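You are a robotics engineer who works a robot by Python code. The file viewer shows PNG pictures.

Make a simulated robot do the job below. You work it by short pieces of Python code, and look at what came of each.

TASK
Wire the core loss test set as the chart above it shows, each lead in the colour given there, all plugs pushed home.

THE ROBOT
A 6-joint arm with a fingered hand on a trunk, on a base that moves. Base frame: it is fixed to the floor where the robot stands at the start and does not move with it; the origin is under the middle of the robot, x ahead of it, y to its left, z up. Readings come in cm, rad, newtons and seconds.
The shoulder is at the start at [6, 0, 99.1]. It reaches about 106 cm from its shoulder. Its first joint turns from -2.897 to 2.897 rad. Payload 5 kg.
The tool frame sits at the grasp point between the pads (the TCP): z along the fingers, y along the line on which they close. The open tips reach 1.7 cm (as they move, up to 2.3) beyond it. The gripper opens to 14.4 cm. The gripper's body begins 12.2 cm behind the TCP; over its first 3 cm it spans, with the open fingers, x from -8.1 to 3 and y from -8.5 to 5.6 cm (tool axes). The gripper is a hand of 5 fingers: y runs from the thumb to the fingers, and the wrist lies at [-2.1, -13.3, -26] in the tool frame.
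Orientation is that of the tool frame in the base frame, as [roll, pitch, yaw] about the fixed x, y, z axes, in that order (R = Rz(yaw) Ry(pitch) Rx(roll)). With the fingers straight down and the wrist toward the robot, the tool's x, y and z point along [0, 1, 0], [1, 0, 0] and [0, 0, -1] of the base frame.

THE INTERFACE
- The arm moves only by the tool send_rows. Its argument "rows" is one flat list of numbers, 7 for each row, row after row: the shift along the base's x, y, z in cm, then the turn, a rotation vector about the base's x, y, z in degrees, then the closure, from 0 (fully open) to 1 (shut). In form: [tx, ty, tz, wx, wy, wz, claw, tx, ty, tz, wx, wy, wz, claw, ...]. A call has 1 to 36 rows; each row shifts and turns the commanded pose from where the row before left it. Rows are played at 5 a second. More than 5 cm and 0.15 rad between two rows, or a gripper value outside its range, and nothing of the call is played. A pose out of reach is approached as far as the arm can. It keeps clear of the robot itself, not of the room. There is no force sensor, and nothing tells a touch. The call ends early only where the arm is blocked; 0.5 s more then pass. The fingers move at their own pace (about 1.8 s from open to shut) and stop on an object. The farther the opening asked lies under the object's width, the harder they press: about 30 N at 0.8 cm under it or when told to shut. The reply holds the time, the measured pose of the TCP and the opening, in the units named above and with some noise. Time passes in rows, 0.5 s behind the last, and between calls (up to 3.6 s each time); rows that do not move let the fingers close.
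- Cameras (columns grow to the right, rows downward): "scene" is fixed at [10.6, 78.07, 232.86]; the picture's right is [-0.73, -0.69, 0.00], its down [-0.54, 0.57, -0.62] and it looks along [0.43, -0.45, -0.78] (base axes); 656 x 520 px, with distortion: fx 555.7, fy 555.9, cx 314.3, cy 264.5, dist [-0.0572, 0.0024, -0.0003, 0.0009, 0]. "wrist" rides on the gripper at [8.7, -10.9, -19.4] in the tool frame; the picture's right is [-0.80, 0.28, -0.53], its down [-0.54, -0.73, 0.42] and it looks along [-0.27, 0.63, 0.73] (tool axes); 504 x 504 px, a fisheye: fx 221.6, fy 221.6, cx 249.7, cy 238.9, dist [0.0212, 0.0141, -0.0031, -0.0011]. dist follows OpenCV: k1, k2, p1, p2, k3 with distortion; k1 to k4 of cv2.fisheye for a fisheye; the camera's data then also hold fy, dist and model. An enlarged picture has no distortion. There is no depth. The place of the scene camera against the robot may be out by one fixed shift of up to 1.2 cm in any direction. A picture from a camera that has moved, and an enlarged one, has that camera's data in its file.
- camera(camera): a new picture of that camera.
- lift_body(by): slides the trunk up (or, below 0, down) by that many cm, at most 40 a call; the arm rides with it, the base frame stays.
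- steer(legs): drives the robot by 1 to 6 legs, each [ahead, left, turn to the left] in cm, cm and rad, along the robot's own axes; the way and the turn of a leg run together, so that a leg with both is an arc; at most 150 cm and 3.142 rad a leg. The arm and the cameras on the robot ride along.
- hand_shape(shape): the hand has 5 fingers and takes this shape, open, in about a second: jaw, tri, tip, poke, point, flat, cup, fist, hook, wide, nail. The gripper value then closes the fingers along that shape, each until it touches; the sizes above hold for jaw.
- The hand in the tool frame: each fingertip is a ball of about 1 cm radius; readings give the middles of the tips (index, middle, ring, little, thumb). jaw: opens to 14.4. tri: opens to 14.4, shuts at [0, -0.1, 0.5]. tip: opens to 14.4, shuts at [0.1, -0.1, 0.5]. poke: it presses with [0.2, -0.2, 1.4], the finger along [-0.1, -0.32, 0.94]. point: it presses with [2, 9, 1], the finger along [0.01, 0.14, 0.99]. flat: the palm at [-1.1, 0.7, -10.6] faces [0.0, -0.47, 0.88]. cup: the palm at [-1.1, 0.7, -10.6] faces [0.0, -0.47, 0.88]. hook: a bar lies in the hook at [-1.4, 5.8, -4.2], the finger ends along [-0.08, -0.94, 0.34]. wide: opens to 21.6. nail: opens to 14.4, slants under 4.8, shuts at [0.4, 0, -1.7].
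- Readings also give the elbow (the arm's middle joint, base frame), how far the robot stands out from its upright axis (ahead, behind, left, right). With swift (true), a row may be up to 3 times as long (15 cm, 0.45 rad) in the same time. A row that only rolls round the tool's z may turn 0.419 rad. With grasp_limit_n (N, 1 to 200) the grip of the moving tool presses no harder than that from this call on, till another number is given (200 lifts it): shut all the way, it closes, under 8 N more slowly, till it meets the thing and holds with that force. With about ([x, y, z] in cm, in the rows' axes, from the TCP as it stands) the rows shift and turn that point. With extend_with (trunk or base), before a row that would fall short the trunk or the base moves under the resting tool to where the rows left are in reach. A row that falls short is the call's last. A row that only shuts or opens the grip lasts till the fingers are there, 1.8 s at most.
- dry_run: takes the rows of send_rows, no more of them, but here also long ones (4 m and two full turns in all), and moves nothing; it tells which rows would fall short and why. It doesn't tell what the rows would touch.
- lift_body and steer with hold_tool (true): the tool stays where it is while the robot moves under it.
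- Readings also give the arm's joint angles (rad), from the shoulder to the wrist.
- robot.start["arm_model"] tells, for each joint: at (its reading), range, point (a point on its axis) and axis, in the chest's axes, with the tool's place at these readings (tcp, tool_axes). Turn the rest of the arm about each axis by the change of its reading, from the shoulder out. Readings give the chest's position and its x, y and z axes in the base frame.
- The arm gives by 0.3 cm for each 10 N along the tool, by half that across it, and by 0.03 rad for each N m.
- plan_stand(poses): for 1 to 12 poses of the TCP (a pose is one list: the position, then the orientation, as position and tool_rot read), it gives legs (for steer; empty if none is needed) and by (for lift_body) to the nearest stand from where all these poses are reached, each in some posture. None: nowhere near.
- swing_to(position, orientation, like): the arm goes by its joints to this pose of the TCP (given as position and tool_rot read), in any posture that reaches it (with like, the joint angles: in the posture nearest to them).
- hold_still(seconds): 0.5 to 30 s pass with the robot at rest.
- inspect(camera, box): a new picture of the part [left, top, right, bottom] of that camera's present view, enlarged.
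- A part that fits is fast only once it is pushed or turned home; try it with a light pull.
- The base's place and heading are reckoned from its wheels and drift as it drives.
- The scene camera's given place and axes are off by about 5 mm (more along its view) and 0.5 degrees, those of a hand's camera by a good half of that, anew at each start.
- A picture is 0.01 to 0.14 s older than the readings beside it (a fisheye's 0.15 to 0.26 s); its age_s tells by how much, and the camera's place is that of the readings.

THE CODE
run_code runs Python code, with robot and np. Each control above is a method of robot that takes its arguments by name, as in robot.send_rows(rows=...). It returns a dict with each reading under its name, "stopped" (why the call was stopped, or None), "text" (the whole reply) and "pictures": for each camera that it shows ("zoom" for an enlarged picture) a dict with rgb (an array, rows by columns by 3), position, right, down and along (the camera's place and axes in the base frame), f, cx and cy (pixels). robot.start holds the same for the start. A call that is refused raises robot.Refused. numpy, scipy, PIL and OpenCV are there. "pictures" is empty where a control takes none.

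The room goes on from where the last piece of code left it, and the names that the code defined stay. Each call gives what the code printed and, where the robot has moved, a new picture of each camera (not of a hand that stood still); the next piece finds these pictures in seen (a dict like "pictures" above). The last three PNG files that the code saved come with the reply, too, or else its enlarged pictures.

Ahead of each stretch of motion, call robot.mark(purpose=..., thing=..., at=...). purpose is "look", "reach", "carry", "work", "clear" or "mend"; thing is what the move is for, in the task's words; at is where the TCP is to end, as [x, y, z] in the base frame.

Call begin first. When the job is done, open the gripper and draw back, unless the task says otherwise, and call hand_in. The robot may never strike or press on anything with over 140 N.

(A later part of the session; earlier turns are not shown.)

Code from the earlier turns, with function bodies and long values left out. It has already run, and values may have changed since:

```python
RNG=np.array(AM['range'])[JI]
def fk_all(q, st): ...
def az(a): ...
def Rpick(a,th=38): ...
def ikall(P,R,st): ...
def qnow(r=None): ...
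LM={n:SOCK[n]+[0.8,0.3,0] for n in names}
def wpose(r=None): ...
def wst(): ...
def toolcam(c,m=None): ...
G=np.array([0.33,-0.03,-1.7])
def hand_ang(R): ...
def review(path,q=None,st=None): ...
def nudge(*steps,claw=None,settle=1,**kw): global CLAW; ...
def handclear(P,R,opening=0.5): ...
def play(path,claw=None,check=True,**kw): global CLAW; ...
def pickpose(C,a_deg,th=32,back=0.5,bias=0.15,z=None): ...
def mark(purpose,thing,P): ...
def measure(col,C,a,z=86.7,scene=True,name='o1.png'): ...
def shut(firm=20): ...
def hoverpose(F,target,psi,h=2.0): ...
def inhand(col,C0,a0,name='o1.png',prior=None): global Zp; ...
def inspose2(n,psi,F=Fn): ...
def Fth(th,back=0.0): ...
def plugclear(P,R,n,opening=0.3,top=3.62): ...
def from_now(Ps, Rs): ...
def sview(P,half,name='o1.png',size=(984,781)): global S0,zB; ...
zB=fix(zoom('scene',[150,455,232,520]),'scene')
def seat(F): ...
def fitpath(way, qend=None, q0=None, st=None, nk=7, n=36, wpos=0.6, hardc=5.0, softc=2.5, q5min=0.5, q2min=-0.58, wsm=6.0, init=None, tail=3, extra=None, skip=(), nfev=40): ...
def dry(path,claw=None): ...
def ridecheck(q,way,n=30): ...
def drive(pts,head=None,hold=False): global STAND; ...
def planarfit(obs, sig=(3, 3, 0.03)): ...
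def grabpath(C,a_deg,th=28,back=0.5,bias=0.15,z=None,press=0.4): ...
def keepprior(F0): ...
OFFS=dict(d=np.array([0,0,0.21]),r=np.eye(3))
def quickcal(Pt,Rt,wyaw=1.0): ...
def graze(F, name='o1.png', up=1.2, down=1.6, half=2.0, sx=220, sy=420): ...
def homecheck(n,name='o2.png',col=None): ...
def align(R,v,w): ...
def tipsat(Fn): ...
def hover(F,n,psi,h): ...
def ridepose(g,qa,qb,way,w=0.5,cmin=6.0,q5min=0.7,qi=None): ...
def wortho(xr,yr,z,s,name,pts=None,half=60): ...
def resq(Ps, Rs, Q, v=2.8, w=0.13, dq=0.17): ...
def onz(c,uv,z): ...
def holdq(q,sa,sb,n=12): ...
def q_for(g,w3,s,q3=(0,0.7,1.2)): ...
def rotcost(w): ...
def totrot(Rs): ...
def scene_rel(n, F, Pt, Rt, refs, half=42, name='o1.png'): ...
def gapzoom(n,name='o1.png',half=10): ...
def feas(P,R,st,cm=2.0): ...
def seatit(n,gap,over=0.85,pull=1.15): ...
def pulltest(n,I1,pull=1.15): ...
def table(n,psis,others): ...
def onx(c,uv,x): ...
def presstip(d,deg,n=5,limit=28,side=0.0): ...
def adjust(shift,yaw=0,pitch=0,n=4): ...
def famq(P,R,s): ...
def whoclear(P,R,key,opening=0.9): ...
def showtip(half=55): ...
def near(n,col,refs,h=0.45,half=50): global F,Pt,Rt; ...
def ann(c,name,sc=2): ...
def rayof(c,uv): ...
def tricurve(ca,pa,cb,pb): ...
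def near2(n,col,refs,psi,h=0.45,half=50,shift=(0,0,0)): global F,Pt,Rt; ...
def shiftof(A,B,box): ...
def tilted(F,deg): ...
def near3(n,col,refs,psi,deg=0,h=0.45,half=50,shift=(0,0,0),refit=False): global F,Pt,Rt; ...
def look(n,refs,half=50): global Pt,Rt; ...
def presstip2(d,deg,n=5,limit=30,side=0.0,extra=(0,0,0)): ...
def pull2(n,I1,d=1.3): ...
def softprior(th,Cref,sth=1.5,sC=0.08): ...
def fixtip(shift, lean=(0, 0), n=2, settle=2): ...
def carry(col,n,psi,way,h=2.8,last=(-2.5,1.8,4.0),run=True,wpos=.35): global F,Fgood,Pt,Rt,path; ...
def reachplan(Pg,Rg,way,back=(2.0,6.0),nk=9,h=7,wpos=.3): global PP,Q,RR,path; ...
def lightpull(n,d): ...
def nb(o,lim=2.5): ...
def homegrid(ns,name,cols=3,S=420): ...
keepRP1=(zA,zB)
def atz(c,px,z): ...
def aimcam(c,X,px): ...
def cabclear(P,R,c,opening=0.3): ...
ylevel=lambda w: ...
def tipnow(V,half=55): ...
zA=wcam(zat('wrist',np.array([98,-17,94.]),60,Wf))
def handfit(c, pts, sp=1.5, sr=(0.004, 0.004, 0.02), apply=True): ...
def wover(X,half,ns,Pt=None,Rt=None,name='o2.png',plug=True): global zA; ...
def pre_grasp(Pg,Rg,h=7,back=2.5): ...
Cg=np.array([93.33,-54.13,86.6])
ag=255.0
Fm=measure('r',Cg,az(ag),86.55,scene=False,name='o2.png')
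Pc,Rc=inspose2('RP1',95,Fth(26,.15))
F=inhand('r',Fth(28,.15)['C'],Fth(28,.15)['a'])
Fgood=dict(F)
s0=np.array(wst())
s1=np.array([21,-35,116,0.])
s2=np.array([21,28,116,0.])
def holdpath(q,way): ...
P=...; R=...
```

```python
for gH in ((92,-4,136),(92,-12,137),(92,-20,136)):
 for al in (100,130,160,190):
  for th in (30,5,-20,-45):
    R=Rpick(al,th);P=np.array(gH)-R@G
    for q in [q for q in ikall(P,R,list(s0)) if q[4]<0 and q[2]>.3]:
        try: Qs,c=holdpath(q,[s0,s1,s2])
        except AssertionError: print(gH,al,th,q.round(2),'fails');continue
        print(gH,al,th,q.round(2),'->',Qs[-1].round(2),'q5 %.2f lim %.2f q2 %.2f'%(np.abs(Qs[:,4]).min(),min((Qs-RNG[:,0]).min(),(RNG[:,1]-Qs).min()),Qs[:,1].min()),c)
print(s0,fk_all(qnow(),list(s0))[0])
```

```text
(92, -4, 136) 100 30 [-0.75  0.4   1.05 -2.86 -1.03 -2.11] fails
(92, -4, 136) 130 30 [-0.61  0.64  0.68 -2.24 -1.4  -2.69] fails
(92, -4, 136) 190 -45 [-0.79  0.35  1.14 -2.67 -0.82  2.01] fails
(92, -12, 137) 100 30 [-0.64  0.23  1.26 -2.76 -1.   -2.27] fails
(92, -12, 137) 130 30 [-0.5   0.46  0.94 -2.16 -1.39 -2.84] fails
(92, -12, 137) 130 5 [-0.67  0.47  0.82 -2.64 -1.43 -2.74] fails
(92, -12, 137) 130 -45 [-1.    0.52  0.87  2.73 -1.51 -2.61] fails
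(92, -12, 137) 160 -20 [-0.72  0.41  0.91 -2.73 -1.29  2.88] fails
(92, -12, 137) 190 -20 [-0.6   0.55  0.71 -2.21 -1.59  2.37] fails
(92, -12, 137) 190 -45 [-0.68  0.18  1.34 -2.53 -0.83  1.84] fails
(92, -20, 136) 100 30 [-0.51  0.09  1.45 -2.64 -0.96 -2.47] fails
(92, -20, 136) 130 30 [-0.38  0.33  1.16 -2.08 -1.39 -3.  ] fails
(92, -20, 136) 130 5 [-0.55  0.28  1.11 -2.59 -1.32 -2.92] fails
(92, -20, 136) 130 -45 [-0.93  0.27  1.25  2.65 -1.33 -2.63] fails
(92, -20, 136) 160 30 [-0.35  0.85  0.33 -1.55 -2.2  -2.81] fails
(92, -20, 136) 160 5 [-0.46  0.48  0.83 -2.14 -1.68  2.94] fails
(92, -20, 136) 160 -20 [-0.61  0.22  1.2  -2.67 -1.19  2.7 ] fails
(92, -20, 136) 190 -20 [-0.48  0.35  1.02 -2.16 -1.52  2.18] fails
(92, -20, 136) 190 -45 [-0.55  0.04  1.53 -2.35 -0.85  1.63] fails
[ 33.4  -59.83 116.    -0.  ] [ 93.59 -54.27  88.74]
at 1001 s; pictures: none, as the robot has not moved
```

```python
AN=LM['CP2']+[0,0,3.7]
s1=np.array([21,-35,116,0.]);s2=np.array([21,27,116,0.])
for w3 in ([-0.4,-0.75,1.4],[-0.7,-0.75,1.7],[-1.0,-0.75,2.0],[-0.7,-0.9,2.0],[-0.3,-0.8,1.8]):
    q,e=q_for(np.array([92,-43,127.]),w3,list(s1));p,r,*_=fk_all(q,list(s1))
    try: Qs,c=holdq(q,list(s1),list(s0))
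    except AssertionError: print('fails');continue
    print(q.round(2),np.round(hand_ang(r)),'pin',(r@F['a']).round(2),'y',r[:,1].round(2),ridecheck(q,[s1,s2]),'| start',Qs[-1].round(2),c,'q5 %.2f'%np.abs(Qs[:,4]).min())
for psi in (85,92,100):
    P,R=hoverpose(Fth(26,.15),'RP1',psi,-1.39);print(psi,[famq(P,R,[21,y,116,0]) for y in(24,27,31)])
```

```text
[ 0.33  0.02  2.18 -0.4  -0.75  1.4 ] [51. 58.] pin [0.39 0.87 0.31] y [ 0.65 -0.53  0.55] ('card', 11.0) | start [-0.44 -0.33  2.51  0.92 -0.78  0.37] ('card', 18.5) q5 0.65
[ 0.38  0.04  2.12 -0.7  -0.75  1.7 ] [56. 57.] pin [0.33 0.88 0.33] y [ 0.73 -0.49  0.48] ('card', 11.2) | start [-0.34 -0.36  2.5   0.65 -0.57  0.52] ('card', 18.7) q5 0.52
[ 0.42  0.06  2.04 -1.   -0.75  2.  ] [61. 55.] pin [0.3  0.9  0.33] y [ 0.8  -0.45  0.39] ('card', 11.4) | start [-0.26 -0.38  2.46  0.3  -0.35  0.74] ('card', 19.0) q5 0.35
[ 0.42  0.1   2.11 -0.7  -0.9   2.  ] [53. 68.] pin [0.3  0.78 0.55] y [ 0.75 -0.57  0.33] ('card', 10.4) | start [-0.27 -0.33  2.54  0.34 -0.64  1.08] ('card', 18.7) q5 0.63
[ 0.32  0.05  2.22 -0.3  -0.8   1.8 ] [39. 74.] pin [0.43 0.61 0.66] y [ 0.62 -0.75  0.24] ('card', 8.9) | start [-0.46 -0.28  2.54  0.94 -0.87  0.91] ('card', 18.4) q5 0.74
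85 [[([2.13, -1.41, -1.79], 0.73, 6.2)], [([2.07, -1.37, -1.78], 0.79, 6.2)], [([2.0, -1.31, -1.77], 0.86, 6.2)]]
92 [[([1.97, -1.29, -1.77], 0.9, 7.1)], [([1.91, -1.25, -1.75], 0.95, 7.1)], [([1.83, -1.2, -1.73], 1.03, 7.1)]]
100 [[([1.77, -1.17, -1.72], 1.0, 7.9)], [([1.7, -1.14, -1.69], 0.95, 7.9)], [([1.61, -1.09, -1.67], 0.9, 7.9)]]
at 1001 s; pictures: none, as the robot has not moved
```

```python
gH=np.array([93.5,-42,126.])
for al in (85,95,105,120):
  for th in (30,45,60):
    R=Rpick(al,th);P=gH-R@G
    for q in [q for q in ikall(P,R,list(s0)) if q[4]<0 and q[2]>.3]:
        try: Qs,c=holdq(q,list(s0),list(s1))
        except AssertionError: print(al,th,q.round(2),'fails');continue
        print(al,th,q.round(2),'->',Qs[-1].round(2),'q5 %.2f lim %.2f'%(np.abs(Qs[:,4]).min(),min((Qs-RNG[:,0]).min(),(RNG[:,1]-Qs).min())),c,ridecheck(Qs[-1],[s1,s2]))
```

```text
85 30 [-0.12 -0.13  1.94 -2.48 -0.72 -2.86] fails
85 60 [ 0.08 -0.08  2.14 -1.44 -0.89  2.76] -> [ 0.5   0.44  1.48 -1.49 -1.38  2.98] q5 0.89 lim 0.02 ('card', 20.3) ('chart', 9.5)
95 45 [ 0.05 -0.04  1.95 -1.82 -0.96  2.93] fails
95 60 [ 0.13  0.03  2.02 -1.46 -1.12  2.8 ] fails
105 30 [-0.01  0.01  1.79 -2.1  -1.04  2.99] -> [ 0.4   0.52  1.11 -1.9  -1.54  2.96] q5 1.04 lim 0.01 ('card', 21.8) ('chart', 8.7)
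105 45 [ 0.08  0.07  1.83 -1.76 -1.18  2.89] fails
105 60 [ 0.15  0.15  1.88 -1.46 -1.34  2.85] fails
120 30 [ 0.02  0.14  1.64 -1.96 -1.31  2.86] fails
120 45 [ 0.1   0.23  1.63 -1.69 -1.48  2.89] fails
120 60 [ 0.15  0.33  1.64 -1.44 -1.65  2.95] fails
at 1001 s; pictures: none, as the robot has not moved
```

```python
gH=np.array([94.5,-42,125.])
for al in (60,68,76):
  for th in (52,60,68):
    R=Rpick(al,th);P=gH-R@G
    for q in [q for q in ikall(P,R,list(s0)) if q[4]<0 and q[2]>.3]:
        try: Qs,c=holdq(q,list(s0),list(s1))
        except AssertionError: print(al,th,q.round(2),'fails');continue
        print(al,th,q.round(2),'->',Qs[-1].round(2),'q5 %.2f lim %.2f'%(np.abs(Qs[:,4]).min(),min((Qs-RNG[:,0]).min(),(RNG[:,1]-Qs).min())),c,ridecheck(Qs[-1],[s1,s2]))
```

```text
60 52 [-0.2  -0.25  2.25 -2.42 -0.14 -2.7 ] fails
60 60 [-0.16 -0.25  2.32 -1.03 -0.21  2.3 ] -> [ 0.41  0.19  1.85 -1.45 -0.78  2.77] q5 0.21 lim 0.24 ('card', 19.0) ('chart', 10.3)
60 68 [-0.13 -0.23  2.39 -0.59 -0.41  2.02] -> [ 0.44  0.23  1.89 -1.21 -0.89  2.66] q5 0.41 lim 0.18 ('card', 18.9) ('card', 9.2)
68 60 [-0.06 -0.2   2.28 -1.3  -0.44  2.58] -> [ 0.45  0.27  1.74 -1.48 -0.97  2.83] q5 0.44 lim 0.17 ('card', 19.3) ('chart', 9.6)
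68 68 [-0.03 -0.17  2.34 -0.94 -0.59  2.36] -> [ 0.47  0.31  1.78 -1.28 -1.07  2.77] q5 0.59 lim 0.23 ('card', 19.2) ('chart', 9.7)
76 52 [-0.03 -0.16  2.16 -1.72 -0.56  2.89] -> [ 0.45  0.33  1.59 -1.67 -1.08  2.93] q5 0.56 lim 0.07 ('card', 19.8) ('chart', 9.0)
76 60 [ 0.01 -0.13  2.21 -1.38 -0.66  2.67] -> [ 0.48  0.36  1.62 -1.49 -1.16  2.89] q5 0.66 lim 0.11 ('card', 19.7) ('chart', 9.0)
76 68 [ 0.05 -0.1   2.26 -1.1  -0.79  2.53] -> [ 0.5   0.4   1.64 -1.32 -1.24  2.87] q5 0.79 lim 0.14 ('card', 19.6) ('chart', 9.1)
at 1001 s; pictures: none, as the robot has not moved
```

```python
R_=Rpick(68,68);P_=gH-R_@G;qe=[q for q in ikall(P_,R_,list(s0)) if q[4]<0 and q[2]>.3][0]
ex_=lambda t,X,r,Q: np.r_[12*np.diff(r,axis=0).ravel(),2*r[:,2,1]]
Ps,Rs,Q=fitpath([np.array([93.8,-51.5,101.]),np.array([94,-46.5,115.])],qe,nk=9,q5min=.55,wpos=.35,extra=ex_)
path=resq(*from_now(Ps,Rs),Q,v=2.8,dq=.18);print(len(path));ok=review(path) and dry(path,1.0)
for p,r in path[::3]: print(np.round(p+r@G,1),np.round(hand_ang(r)),np.round(r@F['a'],2),'%.0f'%np.linalg.norm(p+r@(F['C']-2.3*F['a'])-AN))
```

```text
cost 52.4 pos err 0.4
31
ok True 31 / 31 qend [-0.03 -0.17  2.34 -0.94 -0.59  2.36] min|q5| 0.59 maxstep [0.05 0.07 0.09 0.08 0.13 0.07] lim 0.23 {'bench': 3.3, 'bar3': 5.6, 'top': 5.3, 'bar4': 7.5}
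[ 93.7 -53.6  90.5] [254.  33.] [-0.25 -0.97  0.04] 40
[ 93.5 -53.1  93.6] [236.  29.] [-0.54 -0.84 -0.02] 39
[ 93.5 -52.4  97.1] [215.  27.] [-0.79 -0.61 -0.06] 39
[ 93.6 -51.5 100.7] [195.  28.] [-0.95 -0.3  -0.04] 39
[ 93.7 -50.4 104.5] [176.  32.] [-1.    0.04  0.02] 39
[ 93.8 -49.1 108.4] [156.  38.] [-0.92  0.36  0.12] 39
[ 93.9 -47.6 112.3] [136.  45.] [-0.74  0.63  0.23] 39
[ 94.  -46.1 116. ] [116.  52.] [-0.48  0.8   0.35] 40
[ 94.3 -44.4 119.5] [97. 58.] [-0.18  0.87  0.46] 40
[ 94.7 -42.6 123. ] [77. 65.] [0.12 0.82 0.56] 41
[ 94.5 -42.  125. ] [68. 68.] [0.27 0.75 0.61] 41
at 1001 s; pictures: scene, wrist
```

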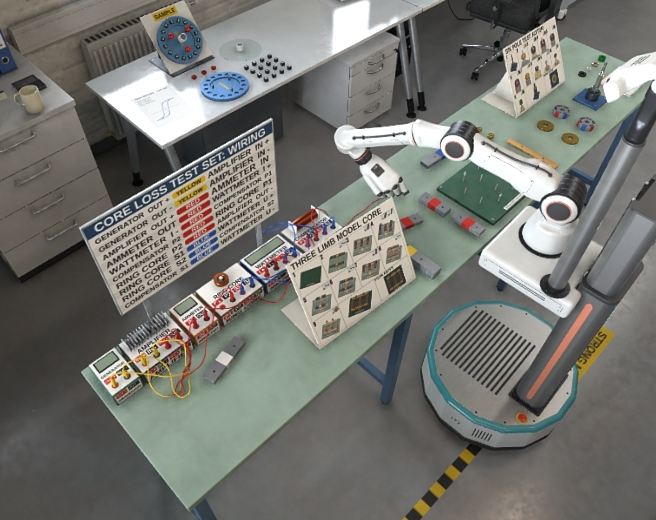

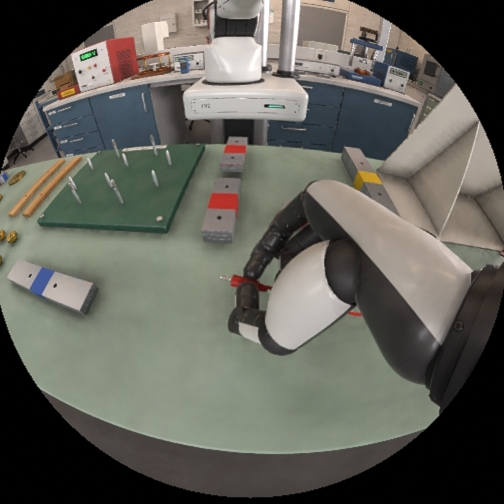

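```python
mark('carry','red lead to RING CORE P1',Pc)
play(path+[path[-1]],1.0)
sview([98,-26,106],62,'o2.png')
F=inhand('r',Fgood['C'],Fgood['a']);seat(F)
```

```text
t 1007.5 stop None pos [98.73, -32.63, 124.03] rot [3.139, -1.183, 1.265] w 0.36 tips [0.49, 1.09, -1.63] [0.41, -1.48, -1.82] q [-0.04 -0.17  2.34 -0.92 -0.59  2.35] st [ 38.94 -56.88 116.05   0.08]
  err [-0.28  0.11 -0.13] [-4.  1. -5.] rows 32
C [ 0.61 -0.12 -0.8 ] a [ 0.91 -0.04  0.4 ] theta 23.8 tip [ 3.12 -0.23  0.31] rms 0.21 {'side': 15, 'rel': 11, 'pin': 16, 'tip': 1, 'front': 18, 'frontp': 11, 'rear': 1, 'rearin': 8} [ 5.39  2.33  2.88 -0.04]
tips along/perp (index, thumb) [-0.5, 0.71, -0.54, 0.85]
at 1007 s; pictures: scene, wrist, o2.png, o1.png
```

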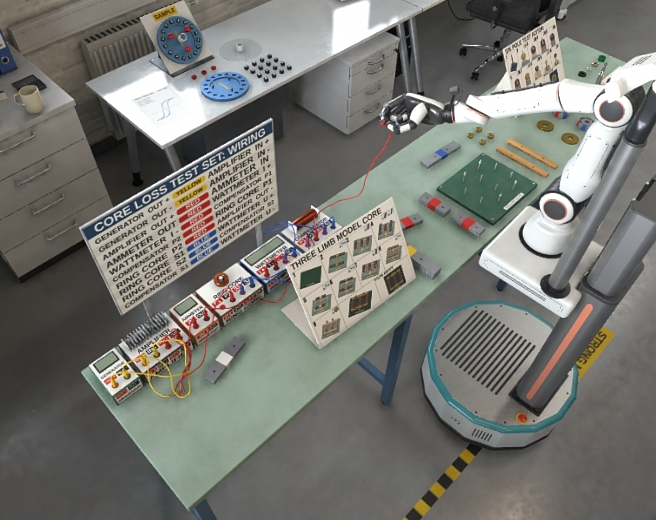

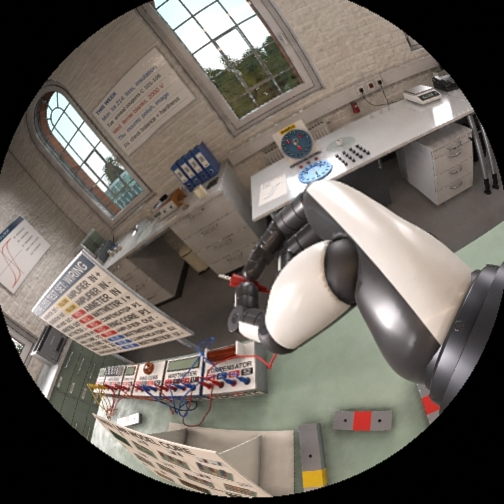

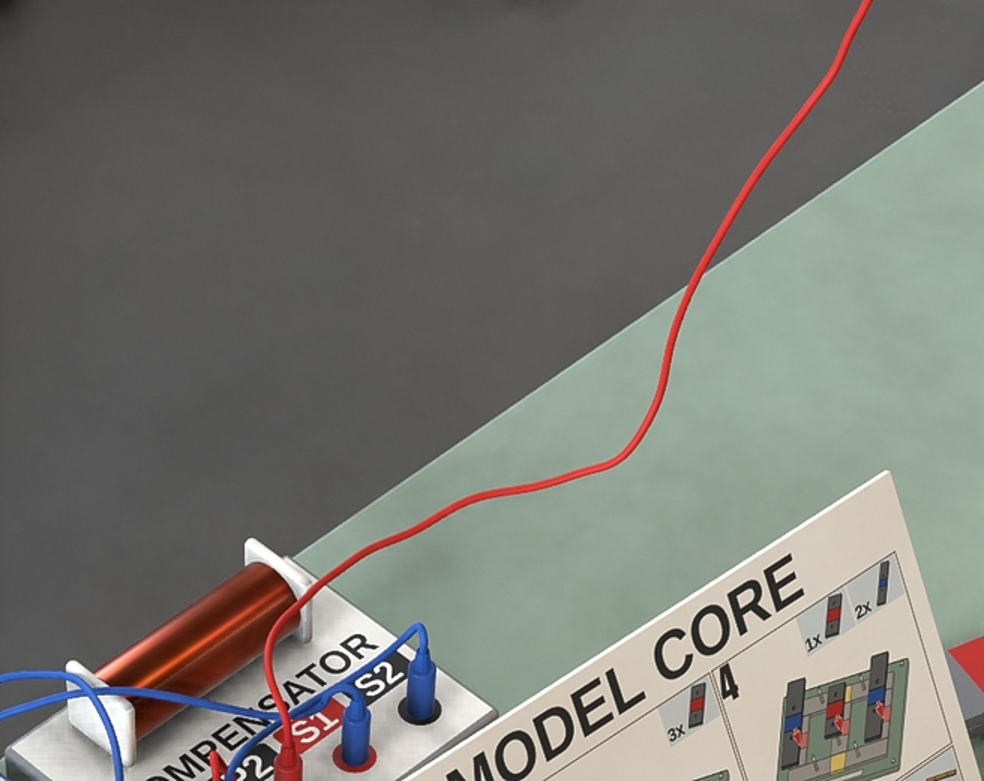

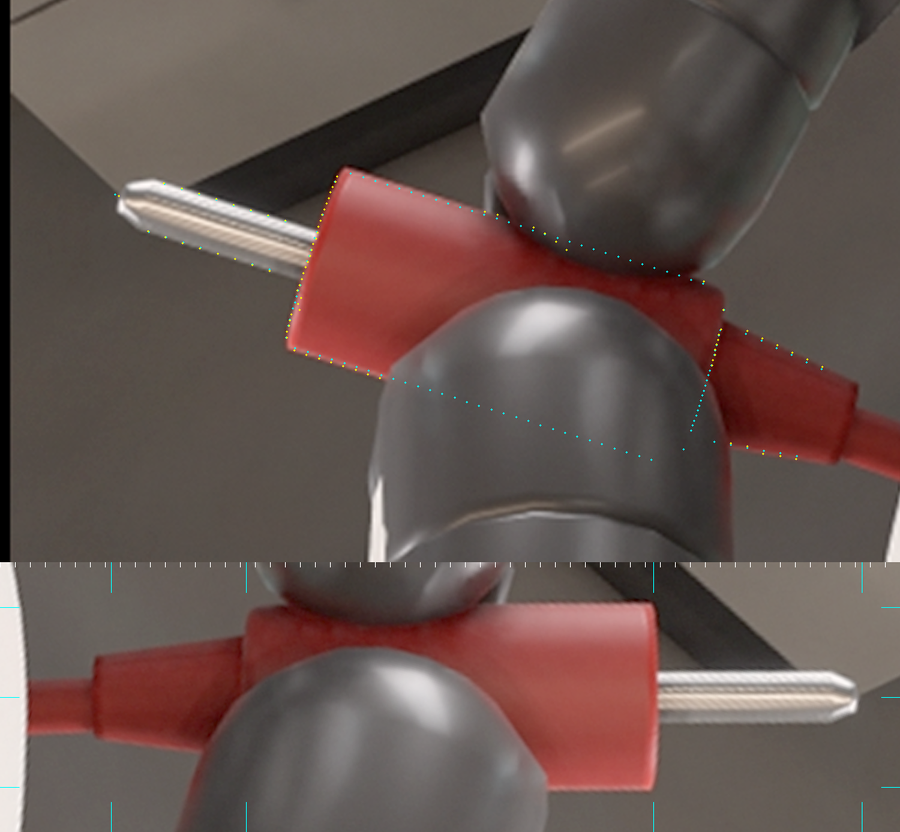

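```python
Fgood=dict(F)
mark('carry','red lead to RING CORE P1',Pc)
drive([(21,-35)],head=0.0,hold=True)
P,R=wpose();print(P+R@G,ridecheck(qnow(),[np.array(wst()),s2]))
```

```text
legs [[-12.246, 24.891, 0.0]]
t 1013.6 stop None pos [99.1, -32.32, 124.01] rot [3.137, -1.183, 1.273] w 0.36 tips [0.49, 1.09, -1.63] [0.41, -1.48, -1.82] q [ 0.47  0.3   1.78 -1.28 -1.06  2.76] st [ 25.03 -32.79 116.13   0.08]
stand 15 [ 21.32 -34.76 116.03   0.  ]
[ 94.62 -41.6  124.85] ('card', 9.7)
at 1014 s; pictures: scene, wrist
```

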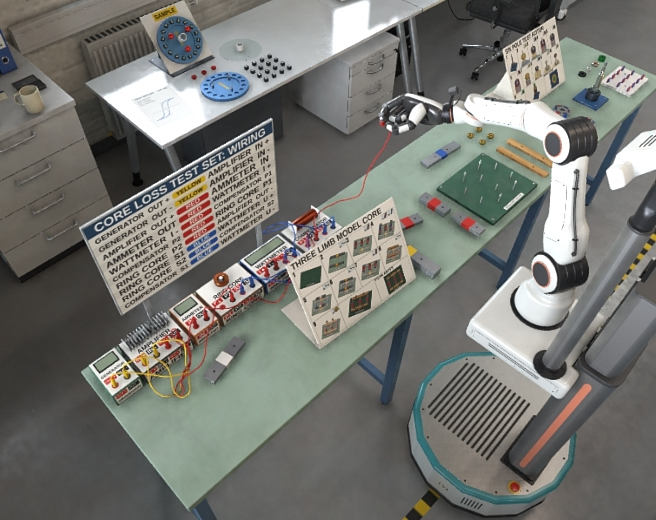

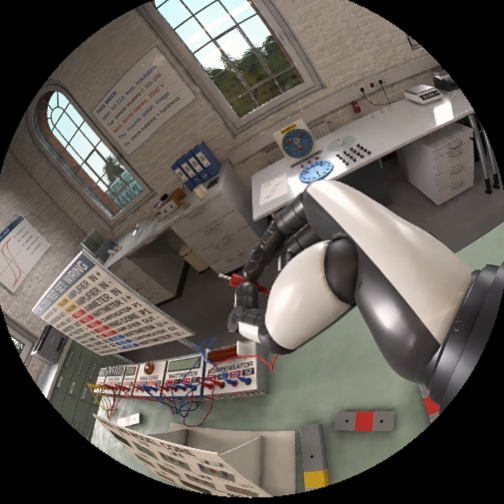

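```python
drive([(20.8,27)],head=0.0)
P,R=wpose();print(P+R@G)
sview([98,3,106],70,'o2.png')
F=inhand('r',Fgood['C'],Fgood['a']);seat(F)
```

```text
legs [[-0.441, 61.76, -0.003]]
t 1017.1 stop None pos [93.83, 27.99, 124.02] rot [3.136, -1.184, 1.277] w 0.36 tips [0.49, 1.09, -1.63] [0.41, -1.48, -1.82] q [ 0.47  0.3   1.78 -1.28 -1.06  2.76] st [ 19.83  26.99 116.01   0.09]
stand 16 [ 20.96  25.25 115.92   0.01]
[ 94.24  18.93 124.87]
C [ 0.6  -0.11 -0.78] a [ 0.92 -0.03  0.4 ] theta 23.7 tip [ 3.11 -0.2   0.33] rms 0.33 {'side': 23, 'rel': 11, 'pin': 11, 'tip': 0, 'front': 18, 'frontp': 11, 'rear': 1, 'rearin': 9} [ 4.55  0.35  2.4  -0.06]
tips along/perp (index, thumb) [-0.48, 0.74, -0.55, 0.88]
at 1017 s; pictures: scene, wrist, o2.png, o1.png
```

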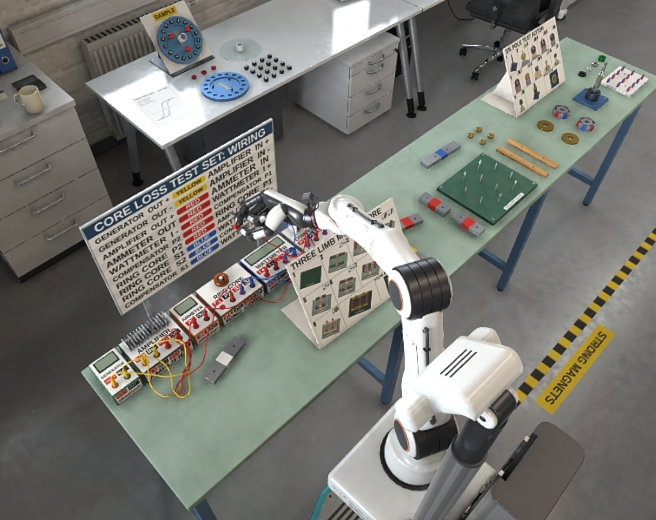

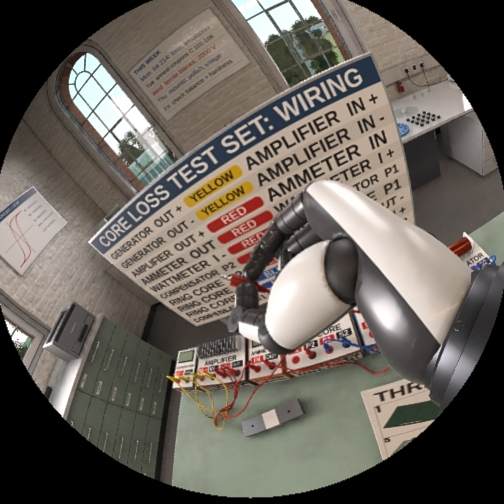

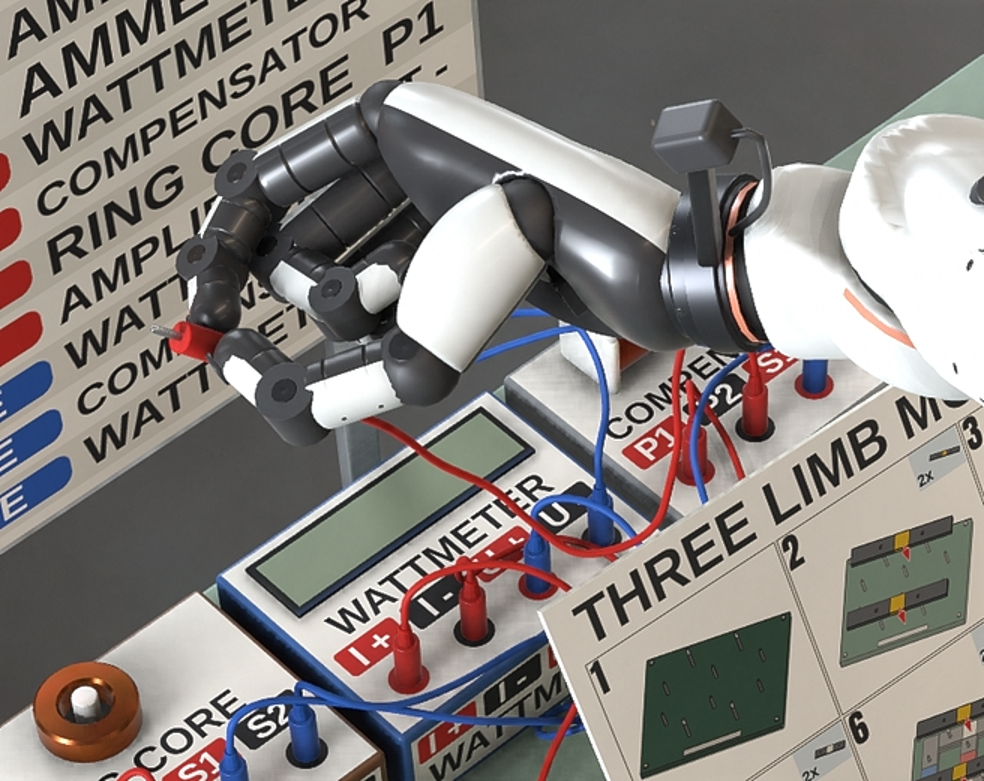

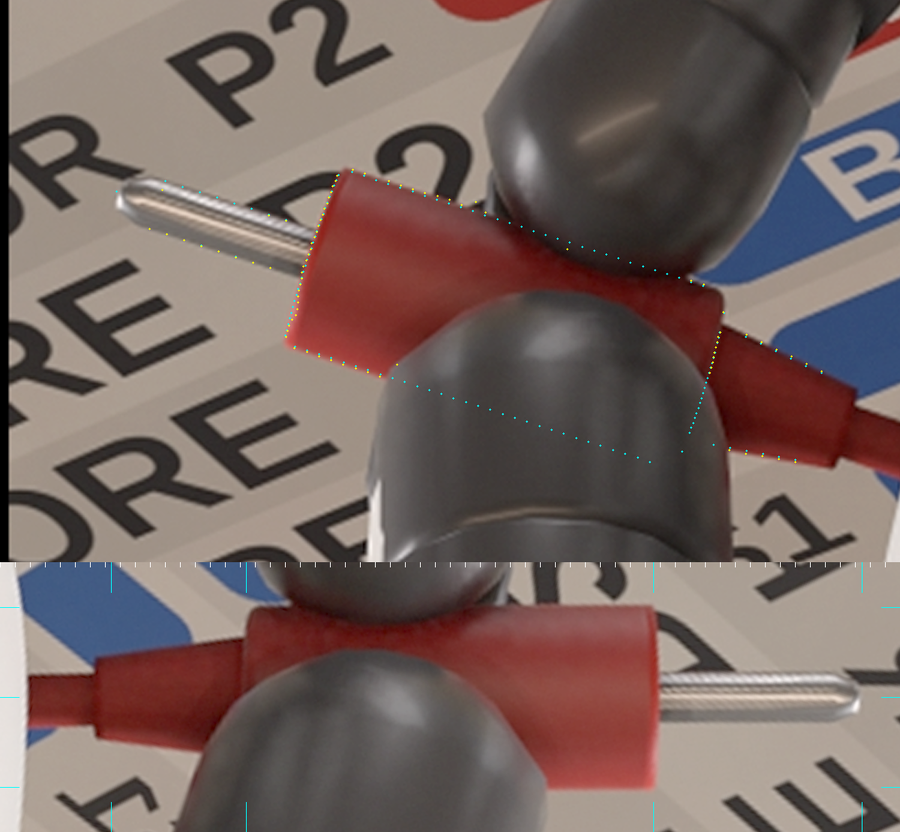

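```python
Fgood=dict(F);OFFS.update(d=np.zeros(3),r=np.eye(3))
wover([98,22,92],50,['MI','MO','RP1','RP2','RS1','RS2','I+'],name='o1.png');zA1=zA
wover([99,55,92],30,['G+','G-','AI+','AI-','AO+','AO-'],name='o2.png');zA2=zA
print(zA1['position'],zA1 is zA2)
```

```text
[ 79.63  10.67 139.07] False
at 1017 s; pictures: o1.png, o2.png
```

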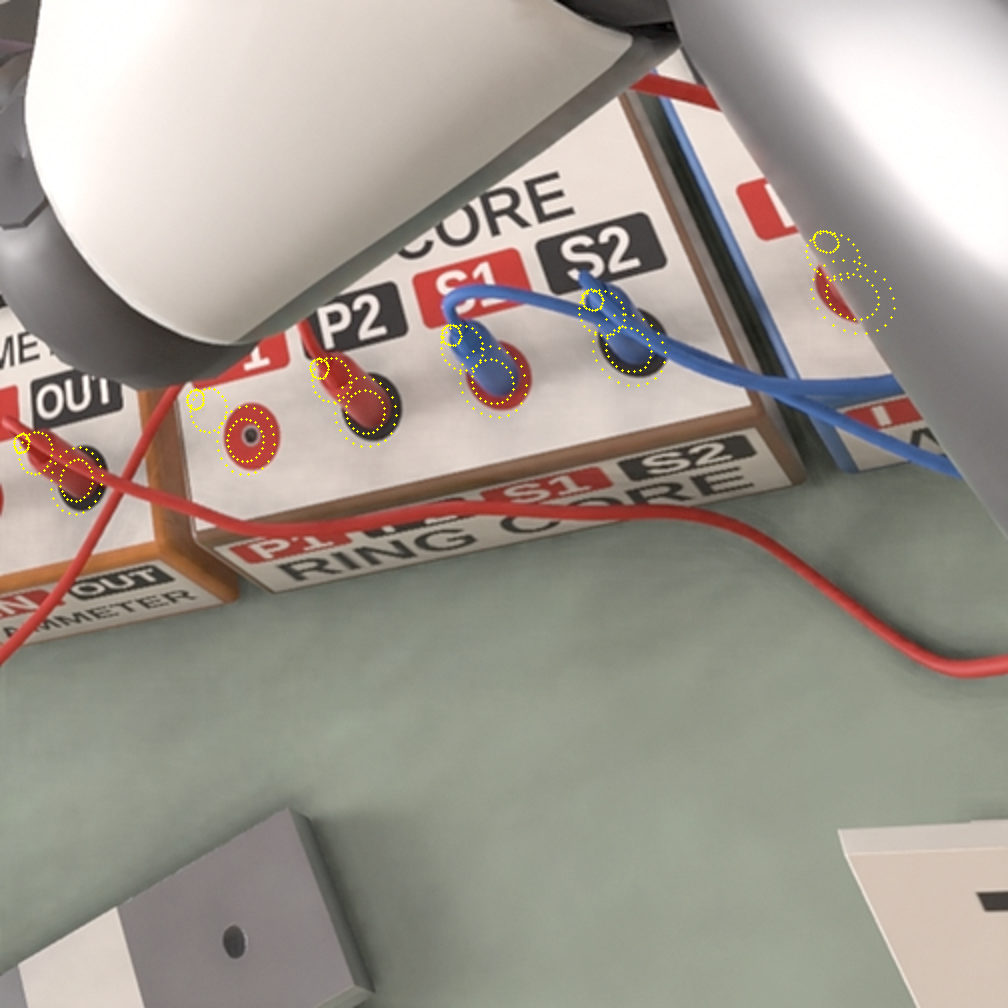

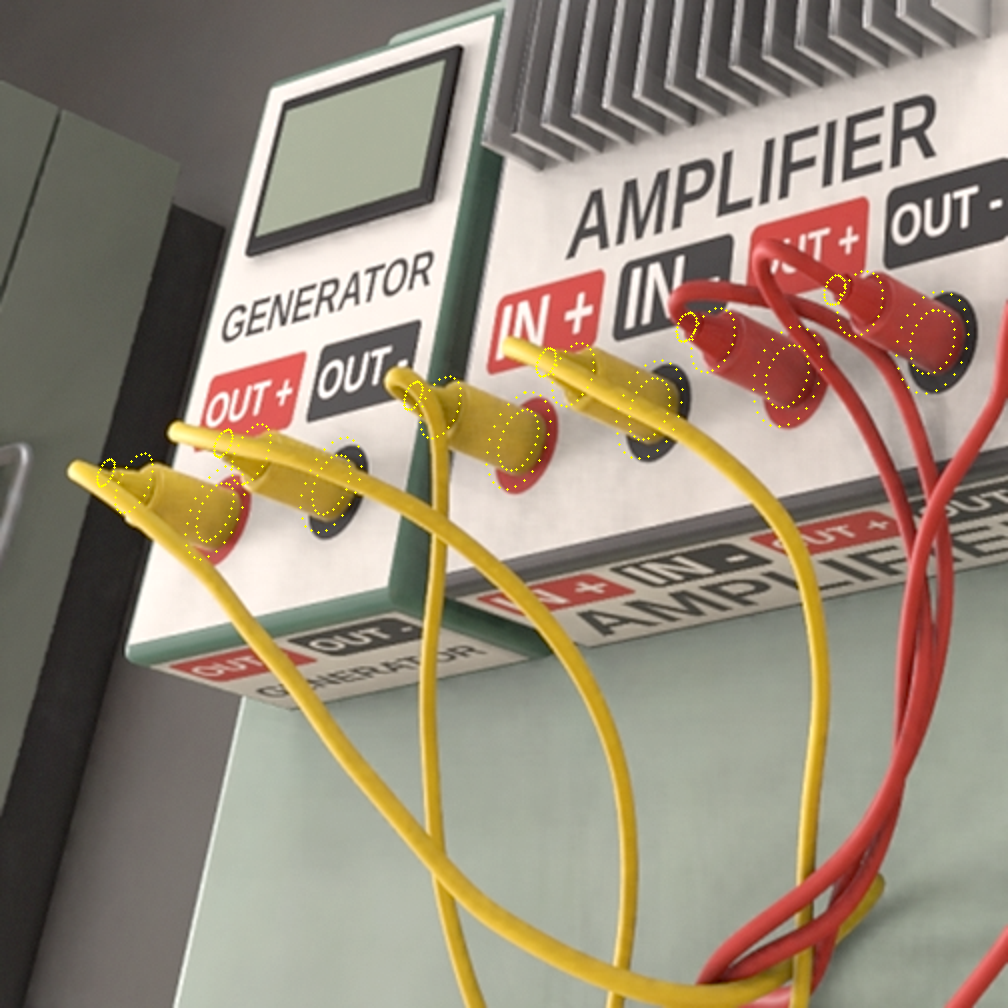

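```python
hp=lambda p:(np.array(p)+.5)/2-.5
ob=[(LM[n],*rayof(zA1,hp(p))) for n,p in (('RP1',(251.5,436)),('RP2',(371,406)),('RS1',(499,375)),('RS2',(636,342)),('MO',(82,478)))]+[(LM[n],*rayof(zA2,hp(p))) for n,p in (('AO-',(943,342)),('AI+',(526,445)),('G-',(338,491)))]
planarfit(ob)
wover([98,24,92],50,['MO','RP1','RP2','RS1'],name='o1.png');zA1=zA
sview([98,27,93],30,'o3.png')
```

```text
planar [-0.06  0.79 -0.01] sd [0.05 0.23 0.  ] cost 0.3
stand 16 [ 0.61 -7.53 -0.1   0.    0.   -0.09] [ 20.9   26.04 115.92   0.  ]
at 1017 s; pictures: o1.png, o3.png
```

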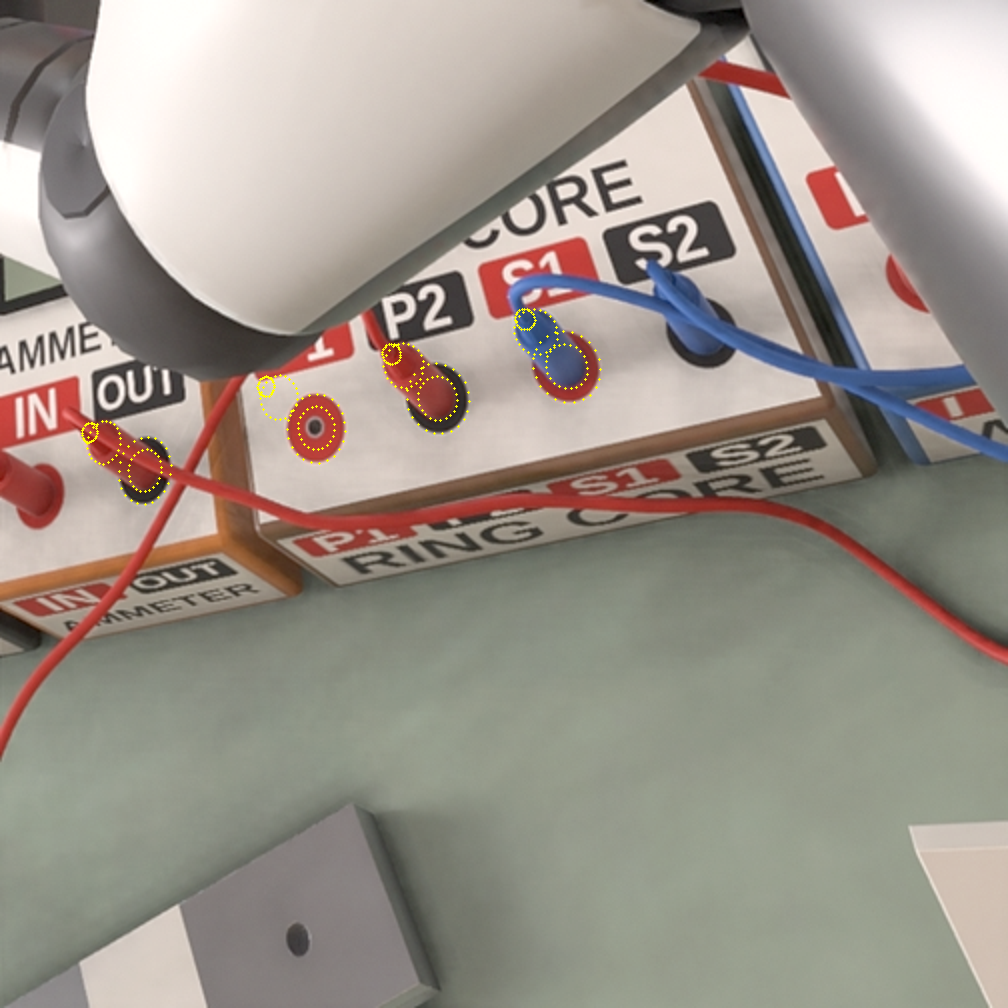

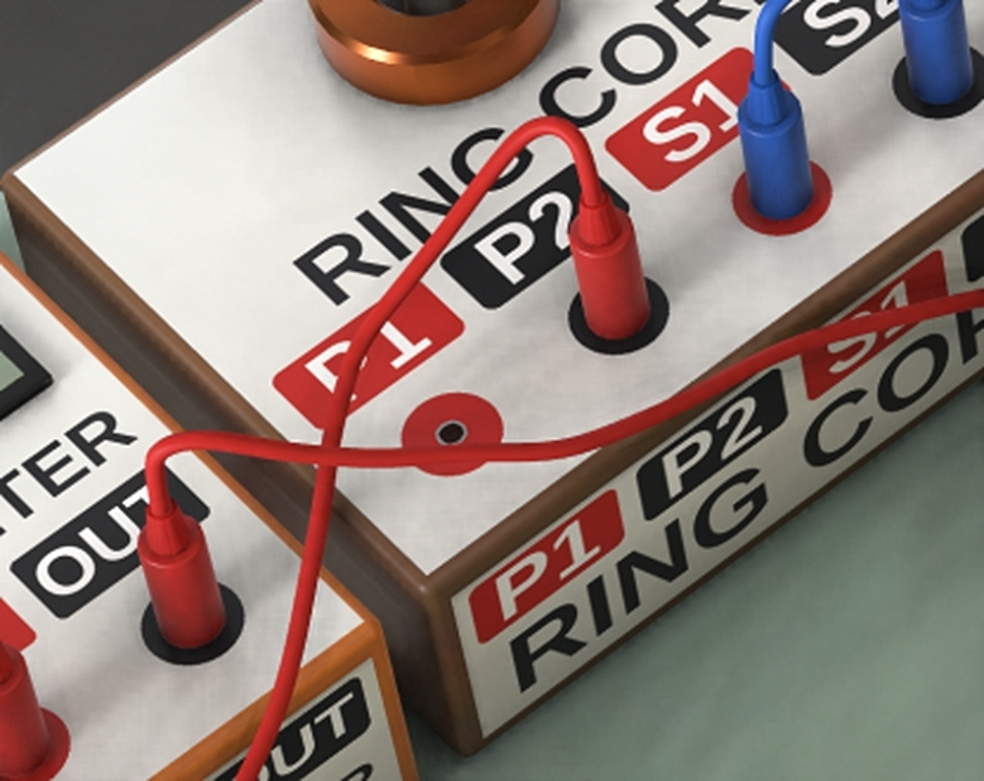

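```python
sMO=np.array([(158,510),(156,465),(178,442),(245,443),(325,455),(435,460),(545,448),(625,422),(725,378),(835,332),(984,298)])/1.5
sR2=np.array([(597,210),(585,155),(545,126),(495,170),(435,245),(375,320),(343,390),(326,480),(309,590),(279,700),(246,780)])/1.5
a=tricurve(zA1,np.array([(110,440),(150,465),(200,484),(260,505),(320,523),(400,524),(480,510),(560,502)])/2,zB,sMO);print(a.round(2))
b=tricurve(zA1,np.array([(236,382),(210,430),(180,490),(140,555),(100,612),(50,668)])/2,zB,sR2);print(b.round(2))
zA0=keepRP1[0]
b2=tricurve(zA0,np.array([(590,192),(545,207),(500,222),(450,240),(400,260),(365,285),(330,312),(290,348),(250,385)])*504/900,zB,sR2);print(b2.round(2))
cM=np.vstack([[LM['MO']+[0,0,3.6]],a[:,1:]]);cR=np.vstack([[LM['RP2']+[0,0,3.6]],b2[:,1:],b[2:,1:]])
for psi in (78,85,92,100,106):
    P,R=hoverpose(F,'RP1',psi,-1.39);o,pl=handclear(P,R,0.2);t=toolcam({});cp=P+R@t['position']
    print(psi,{k:v for k,v in nb(o,3).items() if k[0]!='p'},{n:np.round(plugclear(P,R,n,0.2),2).tolist() for n in('MI','MO','RP2','AO-') if plugclear(P,R,n,0.2)[0]<2},famq(P,R,wst()),'cam',cp.round(1),cabclear(P,R,cM),cabclear(P,R,cR))
```

```text
[[ 0.01 97.37 32.27 97.3 ]
 [ 0.03 96.67 31.35 96.7 ]
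 [ 0.01 96.11 30.18 95.94]
 [ 0.   95.46 28.73 95.22]
 [ 0.01 94.76 27.17 94.87]
 [ 0.   94.46 25.1  94.25]
 [ 0.   94.69 23.12 93.07]
 [ 0.01 94.7  21.11 92.13]]
[[  0.01  99.06  29.07  94.64]
 [  0.01  98.17  30.39  94.14]
 [  0.02  92.91  27.03 104.26]
 [  0.01  95.62  33.53  93.59]
 [  0.    94.63  35.35  93.06]
 [  0.31  93.14  36.21  94.97]]
[[  0.    92.06  27.92 107.34]
 [  0.01  89.65  29.21 110.63]
 [  0.01  99.34  26.96  95.74]
 [  0.01  99.7   27.71  94.7 ]
 [  0.    98.99  28.71  95.25]
 [  0.    99.02  29.24  94.52]
 [  0.    98.5   29.86  94.58]
 [  0.01  97.91  30.53  94.55]
 [  0.03  97.3   31.19  94.59]]
78 {'boxes': 1.0} {'MI': [1.02, 11.0], 'MO': [1.83, 13.0]} [([2.22, -1.56, -1.76], 0.64, 5.6)] cam [92.3 49.5 93.2] (-0.2, 7) (-0.1, 0)
85 {'boxes': 1.0} {'MI': [0.67, 22.0], 'MO': [1.67, 13.0]} [([2.07, -1.43, -1.74], 0.8, 6.3)] cam [89.7 48.6 93.2] (-0.3, 7) (-0.1, 0)
92 {'boxes': 1.0} {'MI': [0.58, 22.0], 'MO': [1.58, 13.0]} [([1.9, -1.31, -1.7], 0.96, 7.2)] cam [87.2 47.4 93.2] (-0.4, 7) (-0.1, 11)
100 {'boxes': 1.0} {'MI': [0.93, 22.0], 'MO': [1.59, 13.0]} [([1.7, -1.2, -1.64], 0.97, 7.8)] cam [84.6 45.7 93.2] (-0.5, 7) (-0.0, 0)
106 {'boxes': 1.0} {'MI': [0.19, 5.0], 'MO': [1.33, 4.0]} [([1.53, -1.13, -1.59], 0.87, 8.3)] cam [82.7 44.2 93.2] (-0.6, 7) (-0.1, 0)
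at 1017 s; pictures: none, as the robot has not moved
```

```python
ok=carry('r','RP1',98,[np.array([93.8,22.5,118.5]),np.array([94.8,26,110.5])],h=4.4,last=(-1.2,0.0,3.6))
print(ok,[round(float(np.linalg.norm(p+r@(F['C']-2.3*F['a'])-AN))) for p,r in path[::3]],np.round([r[2,1] for p,r in path[::3]],2))
```

```text
cost 37.5 pos err 0.2
32
ok True 32 / 32 qend [-0.38  0.81  1.58  1.79 -1.26 -1.75] min|q5| 0.54 maxstep [0.04 0.07 0.08 0.14 0.08 0.16] lim 0.28 {'chart': 6.5, 'card': 6.6, 'boxes': 6.7, 'bar': 8.0, 'toroid': 7.9, 'pAO+': 7.7, 'pAO-': 4.9, 'pMI': 3.0, 'pMO': 2.8, 'pRS1': 7.3, 'pRP2': 3.5}
[ 94.1  19.3 124.6] [0.24 0.69 0.69] [ 0.36  0.85 -0.39]
[ 93.9  20.7 122.2] [0.21 0.81 0.55] [ 0.46  0.73 -0.52]
[ 93.8  21.9 119.8] [0.22 0.91 0.36] [ 0.53  0.57 -0.63]
[ 93.8  23.1 117.4] [0.24 0.96 0.17] [ 0.58  0.4  -0.71]
[ 93.9  24.1 115.1] [ 0.26  0.96 -0.03] [ 0.59  0.23 -0.77]
[ 94.3  25.  112.8] [ 0.28  0.93 -0.22] [ 0.59  0.06 -0.81]
[ 94.8  26.1 110.4] [ 0.28  0.86 -0.42] [ 0.56 -0.12 -0.82]
[ 95.5  27.2 107.7] [ 0.27  0.73 -0.63] [ 0.51 -0.32 -0.8 ]
[ 96.5  28.3 104.7] [ 0.23  0.5  -0.83] [ 0.41 -0.57 -0.71]
[ 97.6  28.7 101.8] [ 0.13  0.21 -0.97] [ 0.27 -0.79 -0.55]
[98.2 28.6 99.9] [ 0.02 -0.03 -1.  ] [ 0.15 -0.92 -0.37]
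True [41, 41, 40, 40, 40, 39, 40, 40, 40, 41, 41] [0.02 0.21 0.37 0.48 0.55 0.58 0.57 0.51 0.39 0.2  0.04]
at 1017 s; pictures: scene, wrist
```

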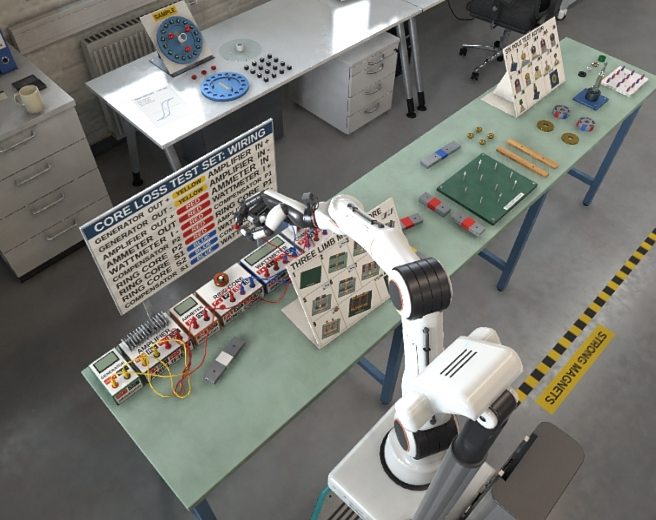

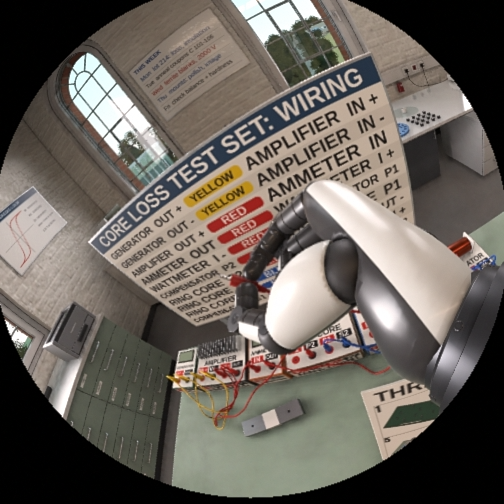

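```python
mark('carry','red lead to RING CORE P1',hoverpose(F,'RP1',98,-1.39)[0])
play(path+[path[-1]],1.0)
F=inhand('r',Fgood['C'],Fgood['a']);seat(F)
wover(LM['RP1']+[0,1.5,1.5],55,['MO','RP1','RP2','RS1'],name='o2.png');zA1=zA
sview([98,15,97],62,'o3.png')
```

```text
t 1024.0 stop None pos [97.11, 34.81, 99.67] rot [3.066, 1.199, 1.73] w 0.23 tips [0.42, 1.03, -1.48] [0.4, -1.37, -1.81] q [-0.38  0.81  1.58  1.79 -1.26 -1.75] st [ 19.83  27.17 116.16   0.09]
  err [0.09 0.11 0.12] [0. 3. 2.] rows 33
C [ 0.61 -0.07 -0.73] a [ 0.93 -0.03  0.38] theta 22.2 tip [ 3.16 -0.14  0.3 ] rms 0.14 {'side': 25, 'rel': 10, 'pin': 12, 'tip': 1, 'front': 18, 'frontp': 11, 'rear': 1, 'rearin': 7} [ 4.49  2.18  2.27 -0.13]
tips along/perp (index, thumb) [-0.49, 0.62, -0.57, 0.92]
at 1024 s; pictures: scene, wrist, o1.png, o2.png, o3.png
```

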